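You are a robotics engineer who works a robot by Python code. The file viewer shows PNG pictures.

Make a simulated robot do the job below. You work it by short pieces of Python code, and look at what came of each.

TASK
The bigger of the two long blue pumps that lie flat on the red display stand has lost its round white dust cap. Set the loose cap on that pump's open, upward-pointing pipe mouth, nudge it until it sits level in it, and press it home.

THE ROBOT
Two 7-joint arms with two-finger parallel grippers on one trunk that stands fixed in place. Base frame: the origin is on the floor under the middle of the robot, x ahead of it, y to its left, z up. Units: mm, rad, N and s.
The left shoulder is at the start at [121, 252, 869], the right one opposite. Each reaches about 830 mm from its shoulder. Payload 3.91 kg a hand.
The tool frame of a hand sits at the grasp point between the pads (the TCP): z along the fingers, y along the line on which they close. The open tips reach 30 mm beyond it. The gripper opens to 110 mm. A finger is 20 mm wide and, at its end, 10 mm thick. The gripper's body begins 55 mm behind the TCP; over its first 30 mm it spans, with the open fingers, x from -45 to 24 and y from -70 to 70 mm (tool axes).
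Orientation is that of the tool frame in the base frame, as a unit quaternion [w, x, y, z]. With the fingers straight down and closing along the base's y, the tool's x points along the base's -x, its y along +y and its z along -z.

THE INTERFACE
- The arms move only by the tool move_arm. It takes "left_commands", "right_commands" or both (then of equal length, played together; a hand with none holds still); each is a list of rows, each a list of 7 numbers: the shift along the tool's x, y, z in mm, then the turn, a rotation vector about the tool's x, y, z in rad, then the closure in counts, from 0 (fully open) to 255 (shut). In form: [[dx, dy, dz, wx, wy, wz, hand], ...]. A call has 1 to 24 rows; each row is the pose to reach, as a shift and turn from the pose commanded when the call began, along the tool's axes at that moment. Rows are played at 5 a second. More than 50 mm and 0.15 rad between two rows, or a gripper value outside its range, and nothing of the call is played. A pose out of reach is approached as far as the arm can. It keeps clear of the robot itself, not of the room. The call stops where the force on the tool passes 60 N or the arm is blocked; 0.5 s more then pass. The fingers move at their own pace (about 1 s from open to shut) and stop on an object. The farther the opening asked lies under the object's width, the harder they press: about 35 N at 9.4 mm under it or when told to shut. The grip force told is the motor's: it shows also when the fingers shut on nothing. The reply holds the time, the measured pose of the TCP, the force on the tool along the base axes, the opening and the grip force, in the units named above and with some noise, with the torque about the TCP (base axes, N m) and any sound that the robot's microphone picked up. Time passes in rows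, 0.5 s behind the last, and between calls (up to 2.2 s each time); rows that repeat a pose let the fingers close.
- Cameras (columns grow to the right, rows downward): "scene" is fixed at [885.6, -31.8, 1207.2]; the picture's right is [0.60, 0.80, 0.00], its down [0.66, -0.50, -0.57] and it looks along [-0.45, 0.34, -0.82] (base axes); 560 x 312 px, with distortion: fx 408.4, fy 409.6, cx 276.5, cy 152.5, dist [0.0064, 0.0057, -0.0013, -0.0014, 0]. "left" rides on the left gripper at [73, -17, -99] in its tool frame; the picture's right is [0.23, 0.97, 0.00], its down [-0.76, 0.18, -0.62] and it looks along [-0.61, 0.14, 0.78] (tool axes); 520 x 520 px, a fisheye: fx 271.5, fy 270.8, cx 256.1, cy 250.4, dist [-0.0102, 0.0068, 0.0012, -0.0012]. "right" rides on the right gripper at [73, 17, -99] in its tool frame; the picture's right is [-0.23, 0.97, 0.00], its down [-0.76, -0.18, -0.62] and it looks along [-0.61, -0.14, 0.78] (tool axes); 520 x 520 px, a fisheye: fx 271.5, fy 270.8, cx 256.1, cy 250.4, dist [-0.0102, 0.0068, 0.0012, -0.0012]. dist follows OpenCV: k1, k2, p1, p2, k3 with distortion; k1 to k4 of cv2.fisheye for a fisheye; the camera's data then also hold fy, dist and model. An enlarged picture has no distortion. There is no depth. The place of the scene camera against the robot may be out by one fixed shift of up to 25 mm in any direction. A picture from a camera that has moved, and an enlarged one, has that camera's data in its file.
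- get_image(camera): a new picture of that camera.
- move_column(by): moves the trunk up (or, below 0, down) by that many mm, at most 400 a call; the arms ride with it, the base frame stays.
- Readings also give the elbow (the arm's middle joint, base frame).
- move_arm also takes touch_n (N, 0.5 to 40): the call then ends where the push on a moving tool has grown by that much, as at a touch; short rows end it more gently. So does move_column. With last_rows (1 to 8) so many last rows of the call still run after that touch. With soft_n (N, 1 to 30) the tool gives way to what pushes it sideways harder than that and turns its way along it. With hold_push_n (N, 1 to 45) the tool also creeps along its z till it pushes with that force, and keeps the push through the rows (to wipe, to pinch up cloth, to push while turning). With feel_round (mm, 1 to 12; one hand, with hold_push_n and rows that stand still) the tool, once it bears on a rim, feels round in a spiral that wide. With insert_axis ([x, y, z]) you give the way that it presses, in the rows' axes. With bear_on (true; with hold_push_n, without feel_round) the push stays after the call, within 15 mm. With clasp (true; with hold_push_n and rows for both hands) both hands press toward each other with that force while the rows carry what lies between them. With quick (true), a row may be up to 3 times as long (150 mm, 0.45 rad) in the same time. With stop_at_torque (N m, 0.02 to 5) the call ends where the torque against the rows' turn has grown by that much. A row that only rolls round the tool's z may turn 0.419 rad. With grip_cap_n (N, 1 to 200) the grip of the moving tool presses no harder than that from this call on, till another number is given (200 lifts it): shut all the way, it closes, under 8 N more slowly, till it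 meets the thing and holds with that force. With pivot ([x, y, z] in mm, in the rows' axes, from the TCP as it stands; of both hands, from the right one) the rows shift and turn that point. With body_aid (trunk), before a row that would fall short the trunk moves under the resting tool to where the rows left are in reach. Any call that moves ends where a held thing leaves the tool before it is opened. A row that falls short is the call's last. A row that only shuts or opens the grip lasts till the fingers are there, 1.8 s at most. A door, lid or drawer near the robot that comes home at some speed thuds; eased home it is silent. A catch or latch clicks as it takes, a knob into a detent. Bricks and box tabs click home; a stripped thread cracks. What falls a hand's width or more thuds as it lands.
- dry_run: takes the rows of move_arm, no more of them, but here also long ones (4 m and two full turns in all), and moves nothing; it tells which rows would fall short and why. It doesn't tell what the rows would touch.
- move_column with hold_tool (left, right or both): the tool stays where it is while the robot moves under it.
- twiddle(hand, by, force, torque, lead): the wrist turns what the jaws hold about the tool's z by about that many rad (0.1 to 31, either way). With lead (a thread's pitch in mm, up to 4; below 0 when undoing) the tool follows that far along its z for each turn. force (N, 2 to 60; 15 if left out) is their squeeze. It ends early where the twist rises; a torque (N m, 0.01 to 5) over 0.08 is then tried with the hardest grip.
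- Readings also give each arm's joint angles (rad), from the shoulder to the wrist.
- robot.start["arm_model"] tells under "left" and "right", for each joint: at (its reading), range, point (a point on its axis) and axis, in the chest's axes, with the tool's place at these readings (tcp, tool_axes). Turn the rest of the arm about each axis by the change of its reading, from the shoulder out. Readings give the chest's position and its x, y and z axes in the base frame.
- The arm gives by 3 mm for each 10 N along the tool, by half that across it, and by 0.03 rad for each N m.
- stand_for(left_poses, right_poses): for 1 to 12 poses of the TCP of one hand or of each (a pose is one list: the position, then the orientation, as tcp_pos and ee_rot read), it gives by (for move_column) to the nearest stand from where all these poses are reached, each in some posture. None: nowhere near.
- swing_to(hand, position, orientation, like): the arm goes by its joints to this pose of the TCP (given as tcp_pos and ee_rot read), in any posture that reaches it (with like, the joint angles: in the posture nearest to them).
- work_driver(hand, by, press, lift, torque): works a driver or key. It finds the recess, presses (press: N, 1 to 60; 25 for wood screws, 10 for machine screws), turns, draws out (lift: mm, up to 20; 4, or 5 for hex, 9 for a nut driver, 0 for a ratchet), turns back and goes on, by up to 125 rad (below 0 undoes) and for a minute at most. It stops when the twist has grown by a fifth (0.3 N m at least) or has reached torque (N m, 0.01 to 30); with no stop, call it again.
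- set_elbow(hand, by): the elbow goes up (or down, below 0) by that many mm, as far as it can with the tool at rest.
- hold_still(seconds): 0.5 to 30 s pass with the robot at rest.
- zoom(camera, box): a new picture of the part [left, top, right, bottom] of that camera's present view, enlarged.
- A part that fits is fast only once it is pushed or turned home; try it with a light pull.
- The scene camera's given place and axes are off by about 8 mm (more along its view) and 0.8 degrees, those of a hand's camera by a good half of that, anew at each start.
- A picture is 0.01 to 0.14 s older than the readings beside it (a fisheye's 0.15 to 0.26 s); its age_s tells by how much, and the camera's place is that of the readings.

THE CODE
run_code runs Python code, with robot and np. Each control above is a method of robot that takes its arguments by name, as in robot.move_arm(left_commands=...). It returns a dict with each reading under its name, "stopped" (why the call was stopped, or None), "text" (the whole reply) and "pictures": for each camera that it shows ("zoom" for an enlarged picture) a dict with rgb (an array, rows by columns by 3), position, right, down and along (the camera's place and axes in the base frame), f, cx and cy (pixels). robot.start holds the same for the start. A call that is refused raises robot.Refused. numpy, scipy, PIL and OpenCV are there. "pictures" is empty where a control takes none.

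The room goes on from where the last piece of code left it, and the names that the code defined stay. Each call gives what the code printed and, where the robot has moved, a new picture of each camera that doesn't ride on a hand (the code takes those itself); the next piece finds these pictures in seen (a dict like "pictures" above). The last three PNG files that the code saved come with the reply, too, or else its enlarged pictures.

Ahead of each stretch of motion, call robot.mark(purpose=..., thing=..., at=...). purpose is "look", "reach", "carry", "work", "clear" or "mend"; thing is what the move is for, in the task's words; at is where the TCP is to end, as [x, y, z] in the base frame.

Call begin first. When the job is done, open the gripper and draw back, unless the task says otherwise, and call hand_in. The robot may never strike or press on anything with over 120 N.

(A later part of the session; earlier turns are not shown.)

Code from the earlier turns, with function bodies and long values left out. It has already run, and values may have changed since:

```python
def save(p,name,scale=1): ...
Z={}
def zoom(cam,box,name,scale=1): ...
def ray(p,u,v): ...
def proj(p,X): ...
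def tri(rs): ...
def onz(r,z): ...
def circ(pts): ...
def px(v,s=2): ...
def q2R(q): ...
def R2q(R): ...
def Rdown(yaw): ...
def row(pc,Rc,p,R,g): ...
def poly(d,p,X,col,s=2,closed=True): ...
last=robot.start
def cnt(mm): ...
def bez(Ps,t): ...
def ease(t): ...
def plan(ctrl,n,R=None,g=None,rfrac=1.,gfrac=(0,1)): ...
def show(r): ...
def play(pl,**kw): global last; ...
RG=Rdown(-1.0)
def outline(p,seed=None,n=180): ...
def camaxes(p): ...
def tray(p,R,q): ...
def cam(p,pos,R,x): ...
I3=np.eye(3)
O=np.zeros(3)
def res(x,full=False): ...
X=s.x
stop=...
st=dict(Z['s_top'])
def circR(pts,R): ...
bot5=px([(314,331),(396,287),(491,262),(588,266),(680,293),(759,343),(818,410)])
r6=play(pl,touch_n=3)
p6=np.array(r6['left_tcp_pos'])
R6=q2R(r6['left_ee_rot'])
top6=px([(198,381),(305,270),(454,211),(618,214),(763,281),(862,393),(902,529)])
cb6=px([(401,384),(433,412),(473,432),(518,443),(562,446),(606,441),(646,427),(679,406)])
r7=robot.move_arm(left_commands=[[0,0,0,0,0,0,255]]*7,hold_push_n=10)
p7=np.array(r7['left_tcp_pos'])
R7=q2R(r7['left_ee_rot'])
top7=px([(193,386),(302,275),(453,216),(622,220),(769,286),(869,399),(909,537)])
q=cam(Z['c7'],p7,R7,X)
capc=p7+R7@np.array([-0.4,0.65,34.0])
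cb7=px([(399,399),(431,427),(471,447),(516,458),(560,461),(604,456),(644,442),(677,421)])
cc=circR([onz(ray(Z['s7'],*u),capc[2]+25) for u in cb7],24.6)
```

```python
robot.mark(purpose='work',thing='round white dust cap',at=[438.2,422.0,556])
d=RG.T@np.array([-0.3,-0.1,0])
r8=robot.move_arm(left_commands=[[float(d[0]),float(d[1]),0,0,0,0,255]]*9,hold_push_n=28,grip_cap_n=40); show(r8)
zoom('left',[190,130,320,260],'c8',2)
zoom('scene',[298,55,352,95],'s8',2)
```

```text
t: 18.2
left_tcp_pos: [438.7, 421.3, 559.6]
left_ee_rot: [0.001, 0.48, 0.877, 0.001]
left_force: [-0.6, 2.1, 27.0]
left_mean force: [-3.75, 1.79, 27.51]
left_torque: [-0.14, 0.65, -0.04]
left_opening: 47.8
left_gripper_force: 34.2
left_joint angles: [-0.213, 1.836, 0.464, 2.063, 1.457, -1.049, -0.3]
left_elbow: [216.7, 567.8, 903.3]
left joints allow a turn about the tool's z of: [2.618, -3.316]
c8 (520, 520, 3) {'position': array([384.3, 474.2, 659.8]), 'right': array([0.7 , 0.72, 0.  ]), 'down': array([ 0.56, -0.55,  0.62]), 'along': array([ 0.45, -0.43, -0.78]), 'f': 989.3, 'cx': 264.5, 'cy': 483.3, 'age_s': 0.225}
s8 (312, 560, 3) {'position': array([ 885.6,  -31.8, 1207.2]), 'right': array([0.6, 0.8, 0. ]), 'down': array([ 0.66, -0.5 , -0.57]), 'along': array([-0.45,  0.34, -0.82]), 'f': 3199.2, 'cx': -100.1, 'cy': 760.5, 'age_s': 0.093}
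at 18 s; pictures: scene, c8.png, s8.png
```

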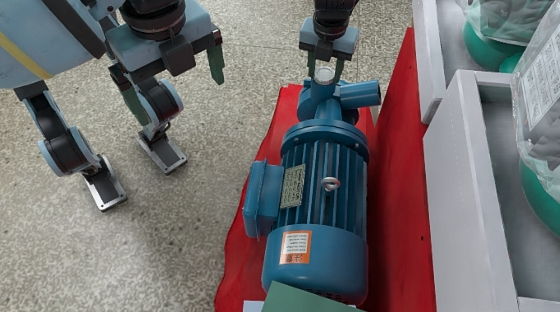

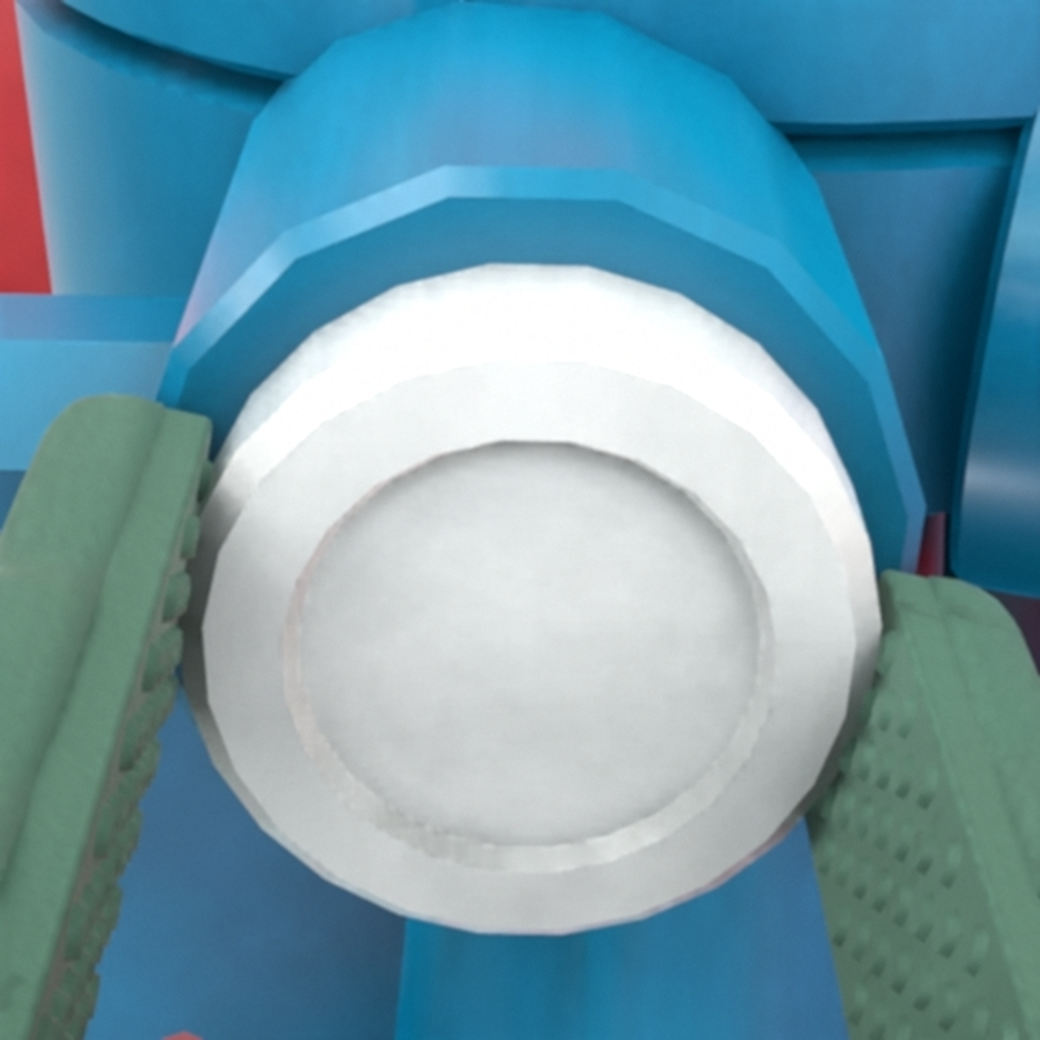

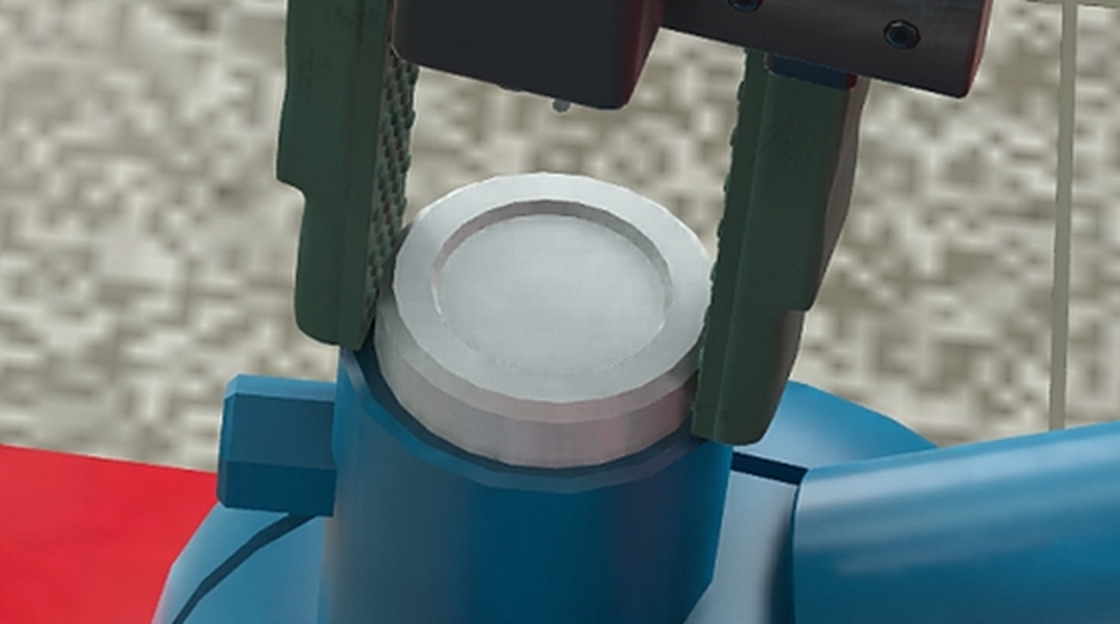

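```python
print(r8['text'])
r9=robot.hold_still(seconds=0.5); show(r9)
p8=np.array(r8['left_tcp_pos']);R8=q2R(r8['left_ee_rot'])
top8=px([(187,371),(296,258),(448,197),(618,200),(766,266),(867,380),(908,520)])
for nm,tp in [('c7',top7),('c8',top8)]:
  q=cam(Z[nm],O,I3,X)
  for z in [33,33.5,34]:
    k=circ([onz(ray(q,*u),z) for u in tp]); print(nm,z,k[0]-[-0.4,0.65],k[1])
zoom('left',[190,130,320,260],'c9',2)
zoom('scene',[298,55,352,95],'s9',2)
zoom('right',[455,20,520,85],'r9',2)
```

```text
t: 18.2
left_tcp_pos: [438.7, 421.3, 559.6]
left_ee_rot: [0.001, 0.48, 0.877, 0.001]
left_force: [-0.6, 2.1, 27.0]
left_mean force: [-3.75, 1.79, 27.51]
left_torque: [-0.14, 0.65, -0.04]
left_opening: 47.8
left_gripper_force: 34.2
left_joint angles: [-0.213, 1.836, 0.464, 2.063, 1.457, -1.049, -0.3]
left_elbow: [216.7, 567.8, 903.3]
right_tcp_pos: [508.2, 70.6, 793.2]
right_ee_rot: [0.001, -0.001, 1.0, 0.001]
right_force: [-0.1, -1.2, 0.0]
right_mean force: [-0.02, -0.02, 0.15]
right_torque: [-0.01, 0.0, 0.0]
right_opening: 110.2
right_gripper_force: 0.1
right_joint angles: [2.428, 0.0, -1.358, 1.457, -1.485, 1.794, -1.663]
right_elbow: [449.2, -224.1, 910.7]
left joints allow a turn about the tool's z of: [2.618, -3.316]
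trunk travel left (down, up): [-135.0, 379.0]
chest position: [105.3, -1.0, 882.7]
chest axes: [[0.7338, 0.0008, -0.6793], [0.0, 1.0, 0.0012], [0.6793, -0.0009, 0.7338]]
t: 18.7
left_tcp_pos: [439.0, 421.2, 559.5]
left_ee_rot: [0.0, 0.48, 0.877, 0.0]
left_force: [-3.5, 1.0, 32.9]
left_mean force: [-2.82, 0.71, 28.21]
left_torque: [-0.02, 0.67, -0.03]
left_opening: 47.8
left_gripper_force: 33.9
left_joint angles: [-0.213, 1.838, 0.464, 2.059, 1.463, -1.047, -0.304]
left_elbow: [218.1, 572.7, 906.0]
c7 33 [ 0.31 -0.35] 27.898531541423434
c7 33.5 [ 0.05 -0.28] 28.00530466442455
c7 34 [-0.21 -0.22] 28.112077787425694
c8 33 [ 1.5  -0.81] 27.859889808364755
c8 33.5 [ 1.25 -0.75] 27.966515041914764
c8 34 [ 1.   -0.69] 28.07314027546478
c9 (520, 520, 3) {'position': array([384.8, 474.2, 659.8]), 'right': array([ 0.7 ,  0.72, -0.  ]), 'down': array([ 0.56, -0.54,  0.62]), 'along': array([ 0.45, -0.44, -0.78]), 'f': 989.3, 'cx': 264.5, 'cy': 483.3, 'age_s': 0.237}
s9 (312, 560, 3) {'position': array([ 885.6,  -31.8, 1207.2]), 'right': array([0.6, 0.8, 0. ]), 'down': array([ 0.66, -0.5 , -0.57]), 'along': array([-0.45,  0.34, -0.82]), 'f': 3199.2, 'cx': -100.1, 'cy': 760.5, 'age_s': 0.071}
r9 (520, 520, 3) {'position': array([435.2,  88.8, 892. ]), 'right': array([0.23, 0.97, 0.  ]), 'down': array([ 0.76, -0.18,  0.62]), 'along': array([ 0.61, -0.14, -0.78]), 'f': 420.9, 'cx': -382.8, 'cy': 902.4, 'age_s': 0.183}
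at 19 s; pictures: scene, c9.png, s9.png, r9.png
```

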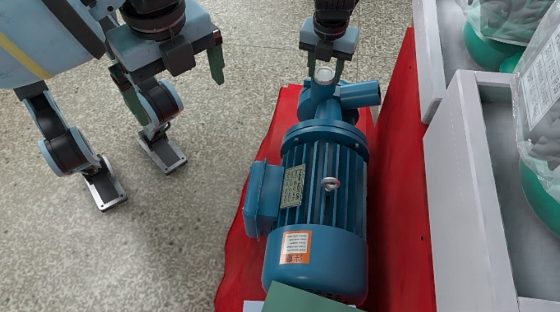

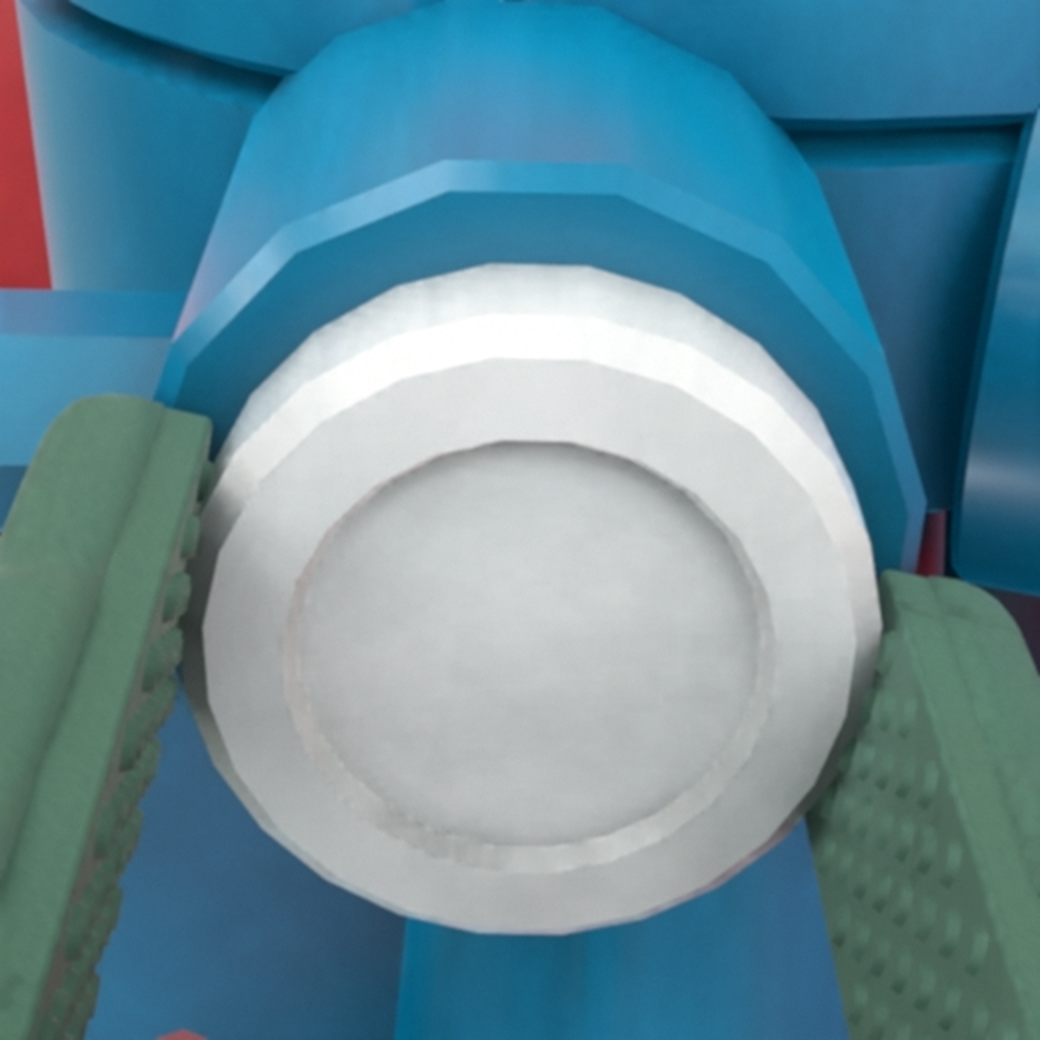

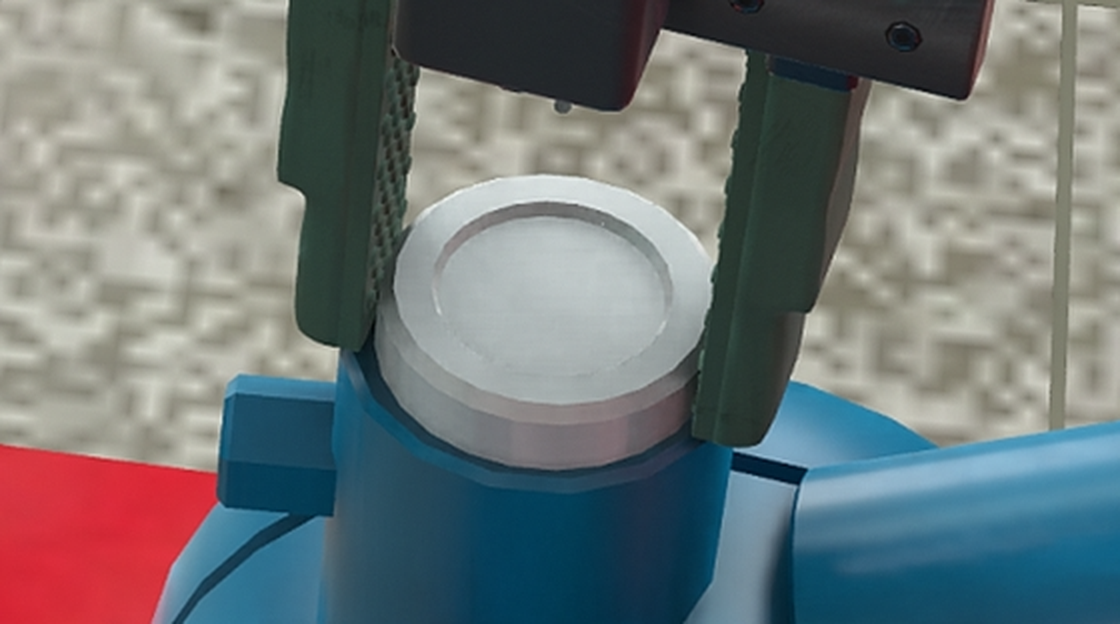

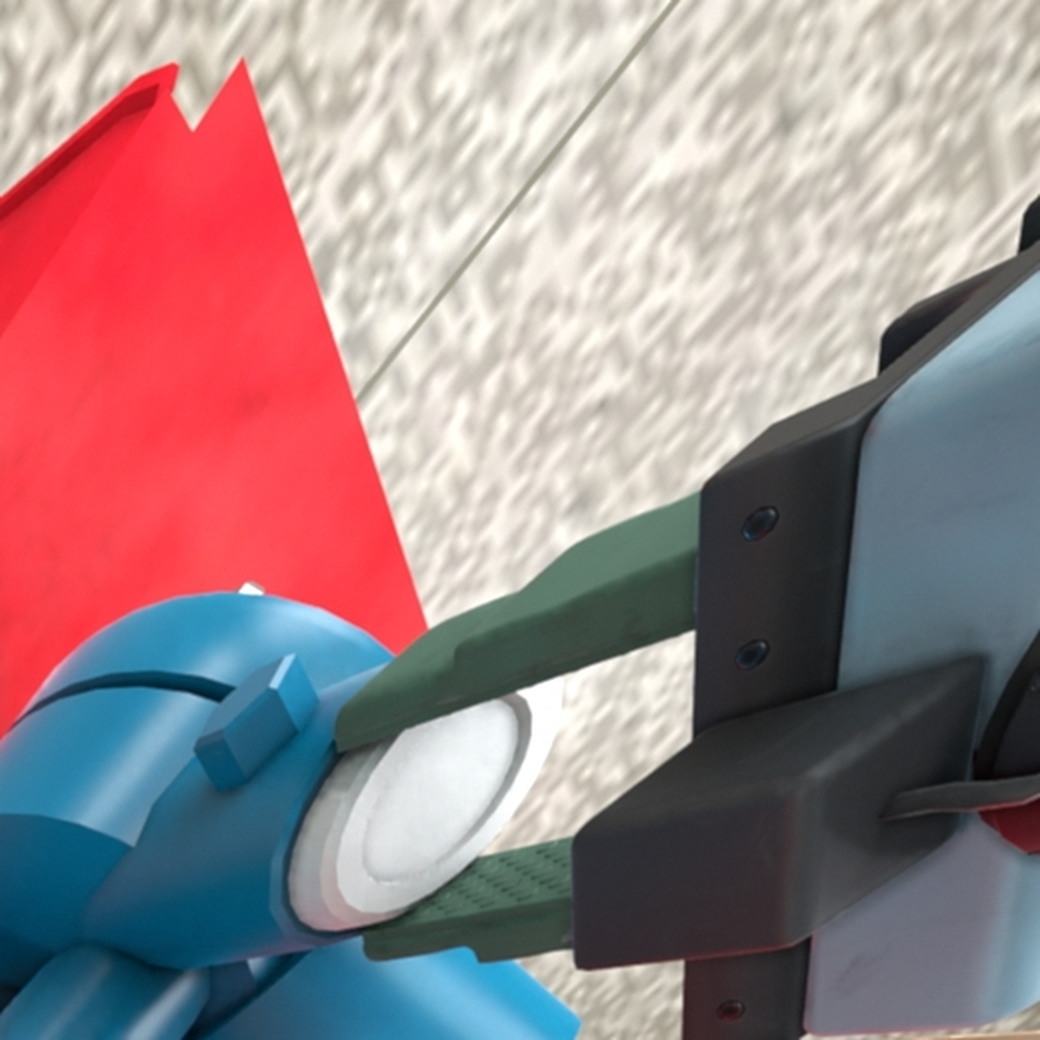

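```python
robot.mark(purpose='work',thing='round white dust cap',at=[438,422.3,560])
def rel(rows,g=255,**kw):
    global last
    last=robot.move_arm(left_commands=[[float(a) for a in r]+[0,0,0,float(g)] if len(r)==3 else [float(a) for a in r] for r in rows],**kw); show(last); return last
r10=rel([(0,0,-2),(0,0,-4.5),(0,0,-6.5),(0,0,-6.5),(0,0,-6.5),(0,0,-6.5)])
zoom('left',[190,130,320,260],'c10',2)
zoom('scene',[298,55,352,95],'s10',2)
```

```text
t: 20.0
left_tcp_pos: [438.9, 421.4, 559.6]
left_ee_rot: [0.002, 0.479, 0.878, -0.001]
left_force: [2.2, -2.6, 10.8]
left_mean force: [2.4, -2.91, 9.71]
left_torque: [-0.13, 0.16, 0.07]
left_opening: 47.8
left_gripper_force: 34.3
left_joint angles: [-0.206, 1.829, 0.463, 2.065, 1.459, -1.049, -0.302]
left_elbow: [215.5, 569.3, 905.2]
left joints allow a turn about the tool's z of: [2.618, -3.316]
c10 (520, 520, 3) {'position': array([384.7, 474.5, 657.4]), 'right': array([ 0.7 ,  0.72, -0.  ]), 'down': array([ 0.56, -0.54,  0.63]), 'along': array([ 0.45, -0.44, -0.78]), 'f': 989.3, 'cx': 264.5, 'cy': 483.3, 'age_s': 0.231}
s10 (312, 560, 3) {'position': array([ 885.6,  -31.8, 1207.2]), 'right': array([0.6, 0.8, 0. ]), 'down': array([ 0.66, -0.5 , -0.57]), 'along': array([-0.45,  0.34, -0.82]), 'f': 3199.2, 'cx': -100.1, 'cy': 760.5, 'age_s': 0.099}
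at 20 s; pictures: scene, c10.png, s10.png
```

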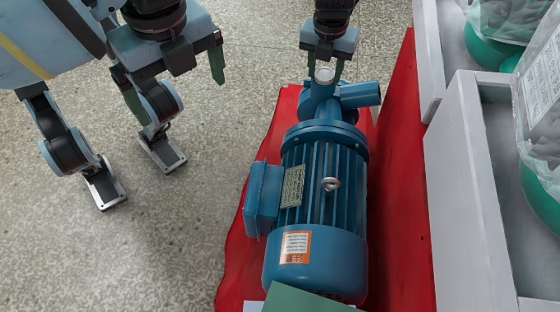

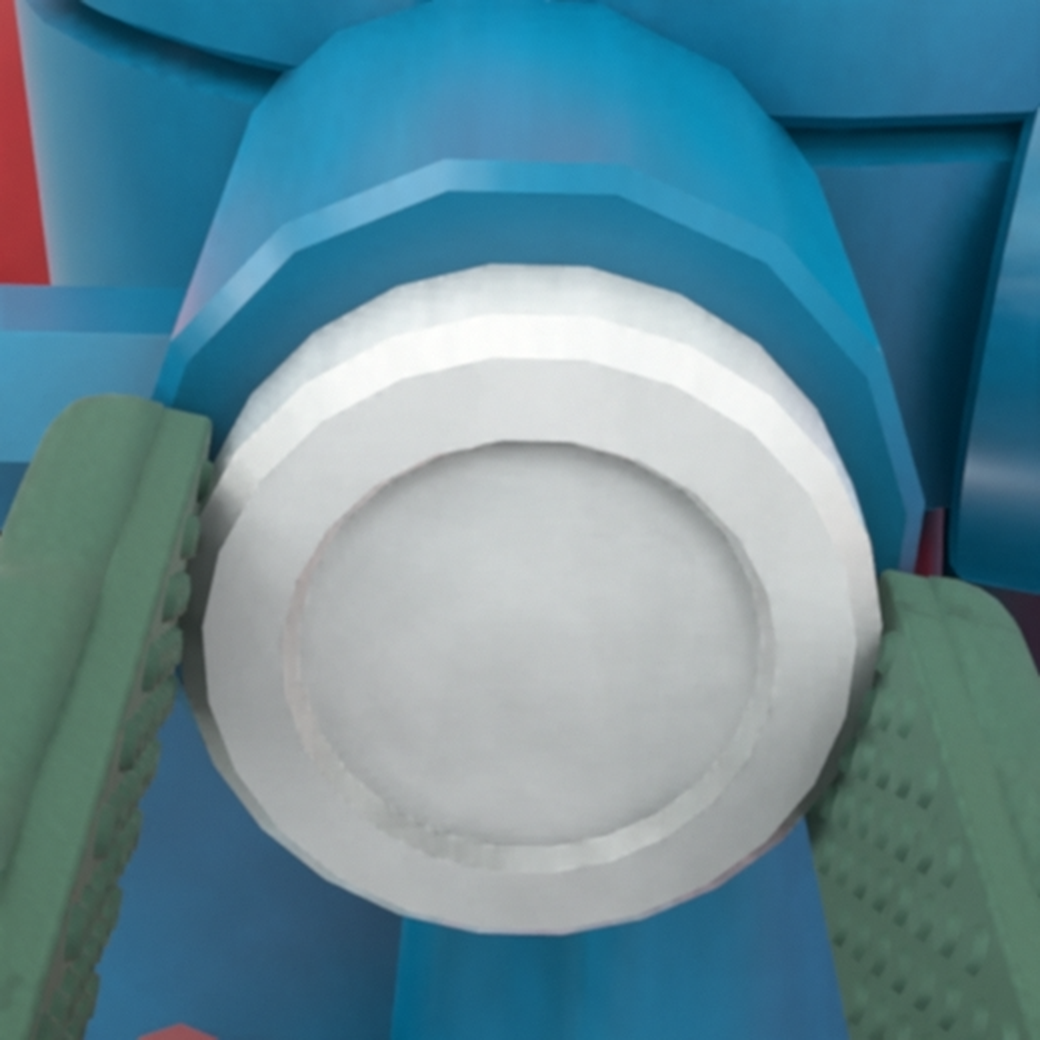

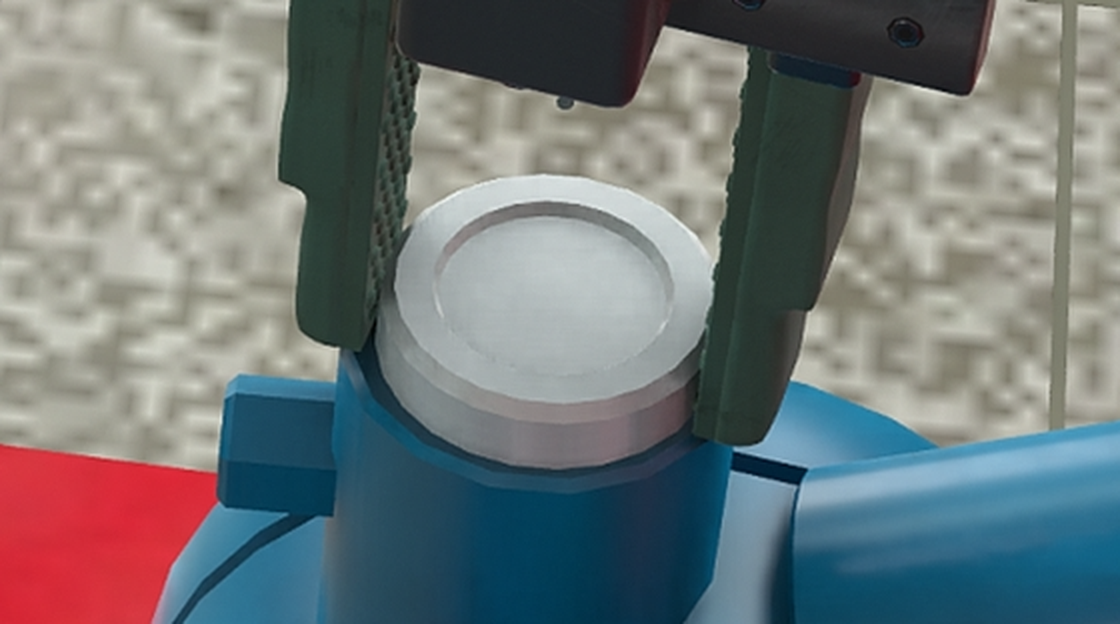

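```python
r11=rel([(0,0,-2),(0,0,-3.8)]+[(0,0,-4.8)]*5)
zoom('left',[190,130,320,260],'c11',2)
zoom('scene',[298,55,352,95],'s11',2)
```

```text
t: 21.5
left_tcp_pos: [437.3, 423.9, 558.9]
left_ee_rot: [0.0, 0.478, 0.878, 0.0]
left_force: [1.9, 1.4, 2.0]
left_mean force: [0.49, 0.04, 2.43]
left_torque: [0.03, 0.04, 0.0]
left_opening: 47.8
left_gripper_force: 33.6
left_joint angles: [-0.199, 1.819, 0.457, 2.07, 1.452, -1.061, -0.304]
left_elbow: [216.1, 573.6, 903.0]
left joints allow a turn about the tool's z of: [2.618, -3.316]
c11 (520, 520, 3) {'position': array([383.3, 477.3, 658.9]), 'right': array([ 0.7 ,  0.72, -0.  ]), 'down': array([ 0.56, -0.54,  0.62]), 'along': array([ 0.45, -0.43, -0.78]), 'f': 989.3, 'cx': 264.5, 'cy': 483.3, 'age_s': 0.235}
s11 (312, 560, 3) {'position': array([ 885.6,  -31.8, 1207.2]), 'right': array([0.6, 0.8, 0. ]), 'down': array([ 0.66, -0.5 , -0.57]), 'along': array([-0.45,  0.34, -0.82]), 'f': 3199.2, 'cx': -100.1, 'cy': 760.5, 'age_s': 0.07}
at 22 s; pictures: scene, c11.png, s11.png
```

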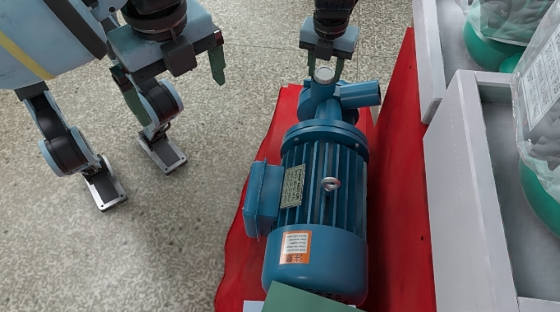

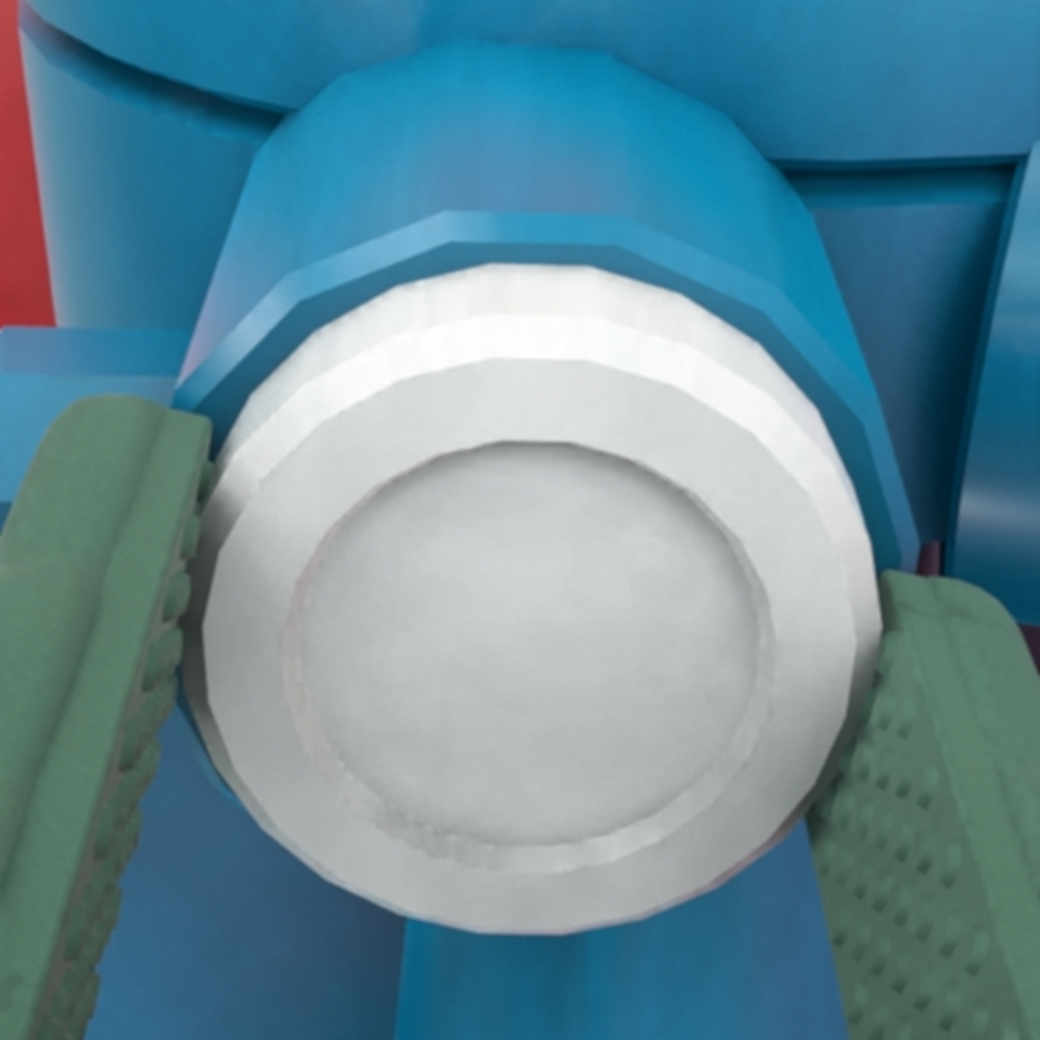

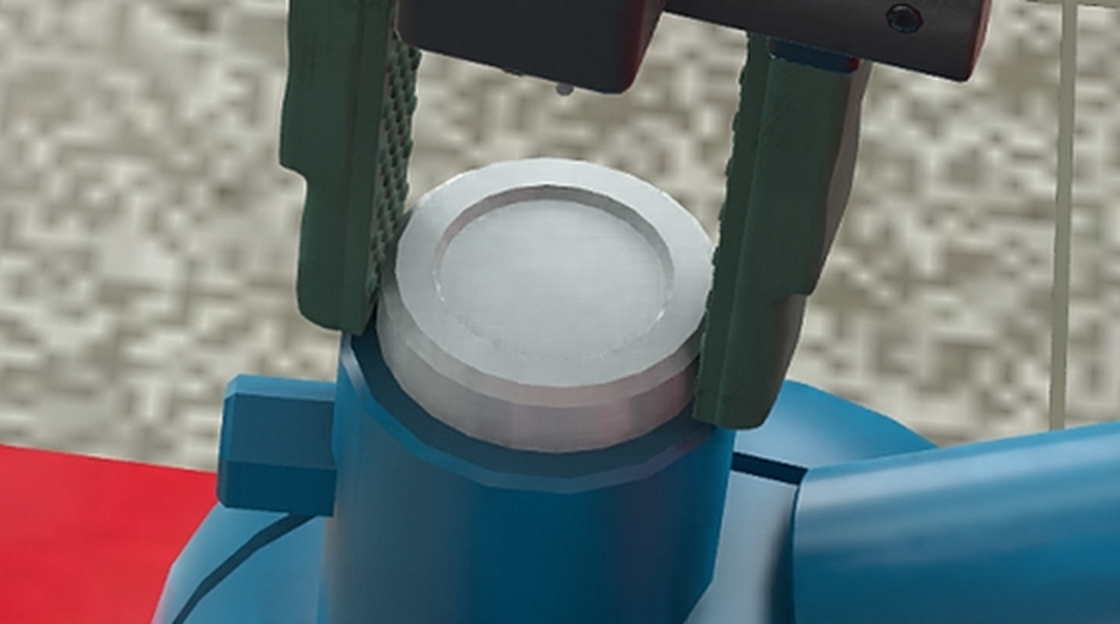

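```python
top11=px([(300,300),(449,242),(616,245),(761,310),(861,424)])
q=cam(Z['c11'],O,I3,X)
for z in [33.5,34,34.5]:
    print(z,circR([onz(ray(q,*u),z) for u in top11],28.05)-[-0.4,0.65],circ([onz(ray(q,*u),z) for u in top11])[1])
r12=rel([(-0.8,-0.2,-1.3)]+[(-1.7,-0.4,-2.5)]*6)
zoom('left',[190,130,320,260],'c12',2)
zoom('scene',[298,55,352,95],'s12',2)
```

```text
33.5 [-1.71 -0.22] 27.74838611817018
34 [-1.85 -0.16] 27.854179712618812
34.5 [-1.99 -0.1 ] 27.959973307067425
t: 23.0
left_tcp_pos: [435.5, 421.7, 561.6]
left_ee_rot: [0.0, 0.478, 0.878, 0.001]
left_force: [2.0, 0.0, 0.5]
left_mean force: [1.51, 0.15, 0.07]
left_torque: [0.0, 0.01, 0.04]
left_opening: 47.8
left_gripper_force: 34.4
left_joint angles: [-0.192, 1.819, 0.459, 2.075, 1.454, -1.066, -0.298]
left_elbow: [209.8, 572.9, 903.5]
left joints allow a turn about the tool's z of: [2.618, -3.316]
c12 (520, 520, 3) {'position': array([382.3, 474.3, 661.3]), 'right': array([0.7 , 0.72, 0.  ]), 'down': array([ 0.56, -0.54,  0.62]), 'along': array([ 0.45, -0.43, -0.78]), 'f': 989.3, 'cx': 264.5, 'cy': 483.3, 'age_s': 0.207}
s12 (312, 560, 3) {'position': array([ 885.6,  -31.8, 1207.2]), 'right': array([0.6, 0.8, 0. ]), 'down': array([ 0.66, -0.5 , -0.57]), 'along': array([-0.45,  0.34, -0.82]), 'f': 3199.2, 'cx': -100.1, 'cy': 760.5, 'age_s': 0.108}
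at 23 s; pictures: scene, c12.png, s12.png
```

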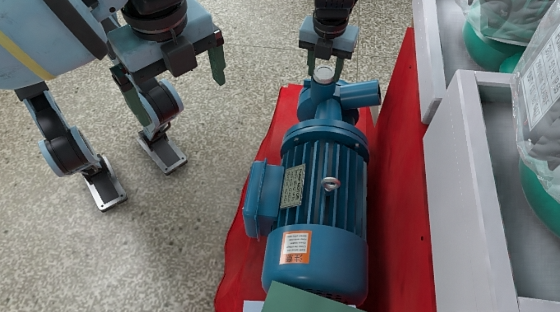

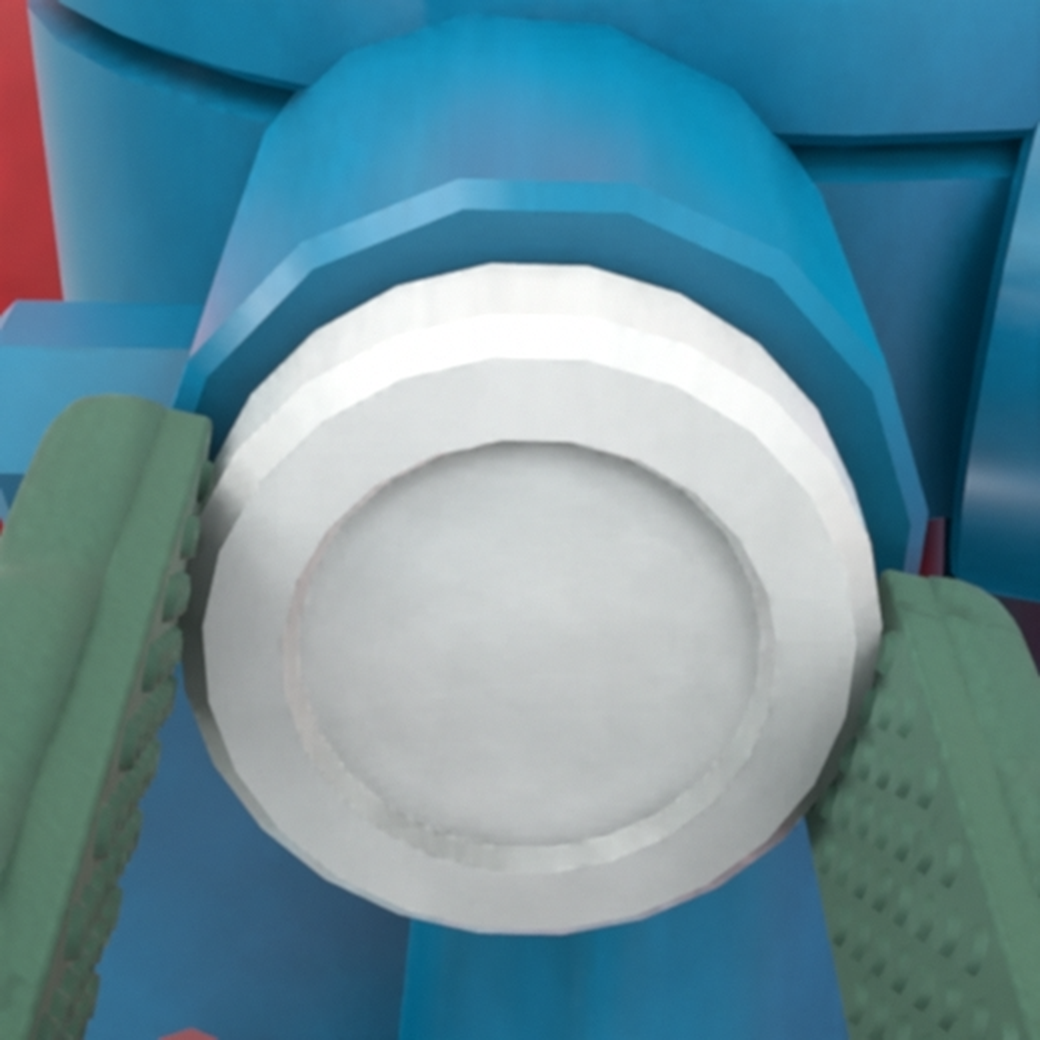

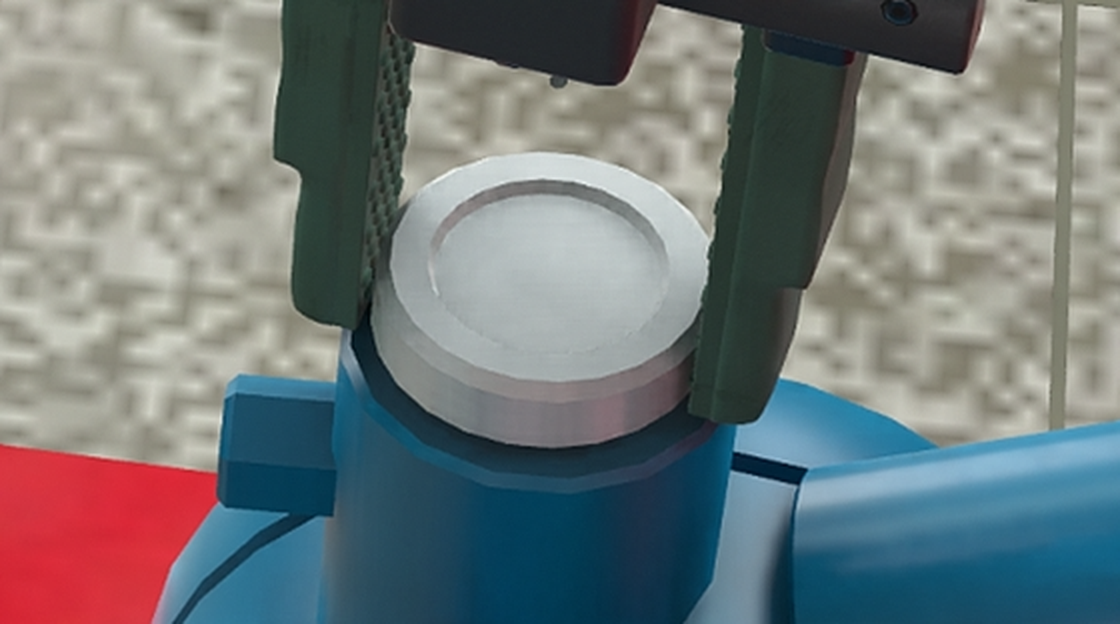

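```python
robot.mark(purpose='mend',thing='round white dust cap',at=[437.5,422.5,576])
r13=rel([(0,0.1,-4),(0,0.3,-11)]+[(0,0.4,-15)]*3)
zoom('left',[190,130,320,260],'c13',2)
zoom('scene',[298,55,352,95],'s13',2)
```

```text
t: 24.1
left_tcp_pos: [438.9, 421.0, 576.2]
left_ee_rot: [0.0, 0.478, 0.878, 0.0]
left_force: [-1.1, 0.3, 1.3]
left_mean force: [-0.42, 0.04, -0.03]
left_torque: [0.0, -0.03, 0.03]
left_opening: 47.8
left_gripper_force: 33.7
left_joint angles: [-0.143, 1.798, 0.464, 2.089, 1.475, -1.119, -0.312]
left_elbow: [205.3, 572.3, 903.4]
left joints allow a turn about the tool's z of: [2.618, -3.316]
c13 (520, 520, 3) {'position': array([384.8, 475.4, 675.6]), 'right': array([ 0.7 ,  0.72, -0.  ]), 'down': array([ 0.56, -0.54,  0.62]), 'along': array([ 0.45, -0.43, -0.78]), 'f': 989.3, 'cx': 264.5, 'cy': 483.3, 'age_s': 0.21}
s13 (312, 560, 3) {'position': array([ 885.6,  -31.8, 1207.2]), 'right': array([0.6, 0.8, 0. ]), 'down': array([ 0.66, -0.5 , -0.57]), 'along': array([-0.45,  0.34, -0.82]), 'f': 3199.2, 'cx': -100.1, 'cy': 760.5, 'age_s': 0.078}
at 24 s; pictures: scene, c13.png, s13.png
```

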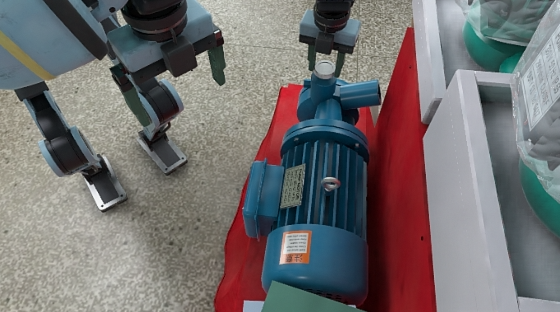

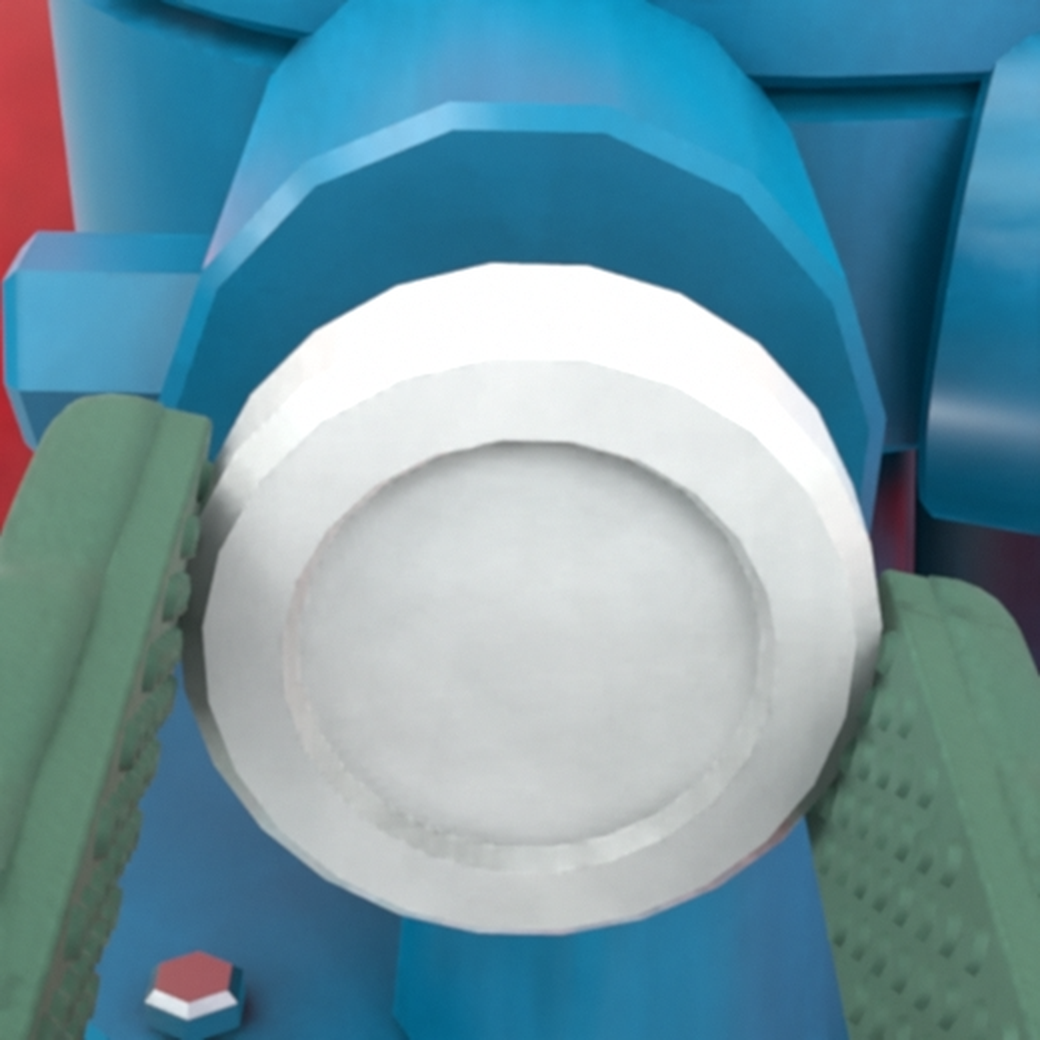

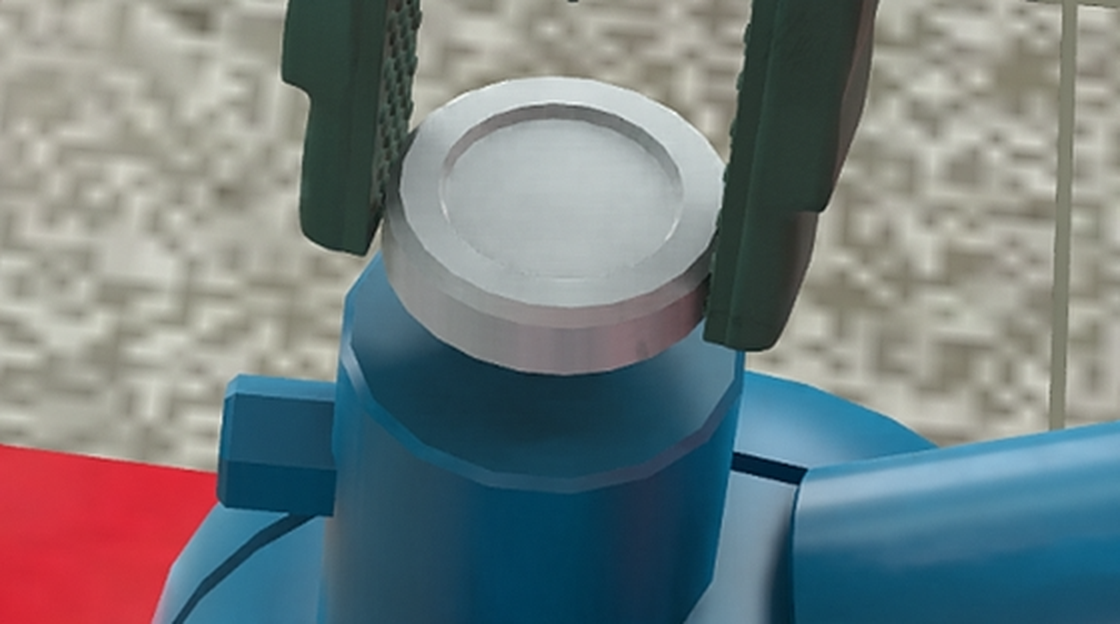

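```python
top13=px([(217,292),(315,187),(453,130),(605,133),(737,194),(830,300),(869,425)])
q=cam(Z['c13'],O,I3,X)
for z in [50.5,51.5,52.5]:
    print(z,circR([onz(ray(q,*u),z) for u in top13],28.05)-[-0.4,0.65],circ([onz(ray(q,*u),z) for u in top13])[1])
e=circR([onz(ray(q,*u),51.3) for u in top13],28.05)-[-0.4,0.65]
print(e)
robot.mark(purpose='carry',thing='round white dust cap',at=[438,422,558.5])
r14=rel([(e[0]*f,e[1]*f,z) for f,z in [(0.3,4),(0.7,10),(1,14.5),(1,17),(1,18.5),(1,19.3),(1,19.3),(1,19.3)]])
zoom('left',[190,130,320,260],'c14',2)
zoom('scene',[298,55,352,95],'s14',2)
```

```text
50.5 [ 0.43 -0.87] 27.742342521531818
51.5 [ 0.22 -0.77] 27.929608601989557
52.5 [ 0.01 -0.67] 28.116874682447268
[ 0.26 -0.79]
t: 25.8
left_tcp_pos: [437.4, 422.6, 561.2]
left_ee_rot: [-0.001, 0.479, 0.878, 0.001]
left_force: [-0.4, 1.6, 8.2]
left_mean force: [-1.15, 1.69, 8.22]
left_torque: [0.03, 0.04, 0.0]
left_opening: 47.8
left_gripper_force: 33.7
left_joint angles: [-0.197, 1.831, 0.454, 2.07, 1.457, -1.054, -0.297]
left_elbow: [218.0, 567.0, 903.5]
left joints allow a turn about the tool's z of: [2.618, -3.316]
c14 (520, 520, 3) {'position': array([383.7, 473.7, 659.7]), 'right': array([0.7 , 0.72, 0.  ]), 'down': array([ 0.56, -0.55,  0.62]), 'along': array([ 0.45, -0.43, -0.78]), 'f': 989.3, 'cx': 264.5, 'cy': 483.3, 'age_s': 0.215}
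s14 (312, 560, 3) {'position': array([ 885.6,  -31.8, 1207.2]), 'right': array([0.6, 0.8, 0. ]), 'down': array([ 0.66, -0.5 , -0.57]), 'along': array([-0.45,  0.34, -0.82]), 'f': 3199.2, 'cx': -100.1, 'cy': 760.5, 'age_s': 0.116}
at 26 s; pictures: scene, c14.png, s14.png
```

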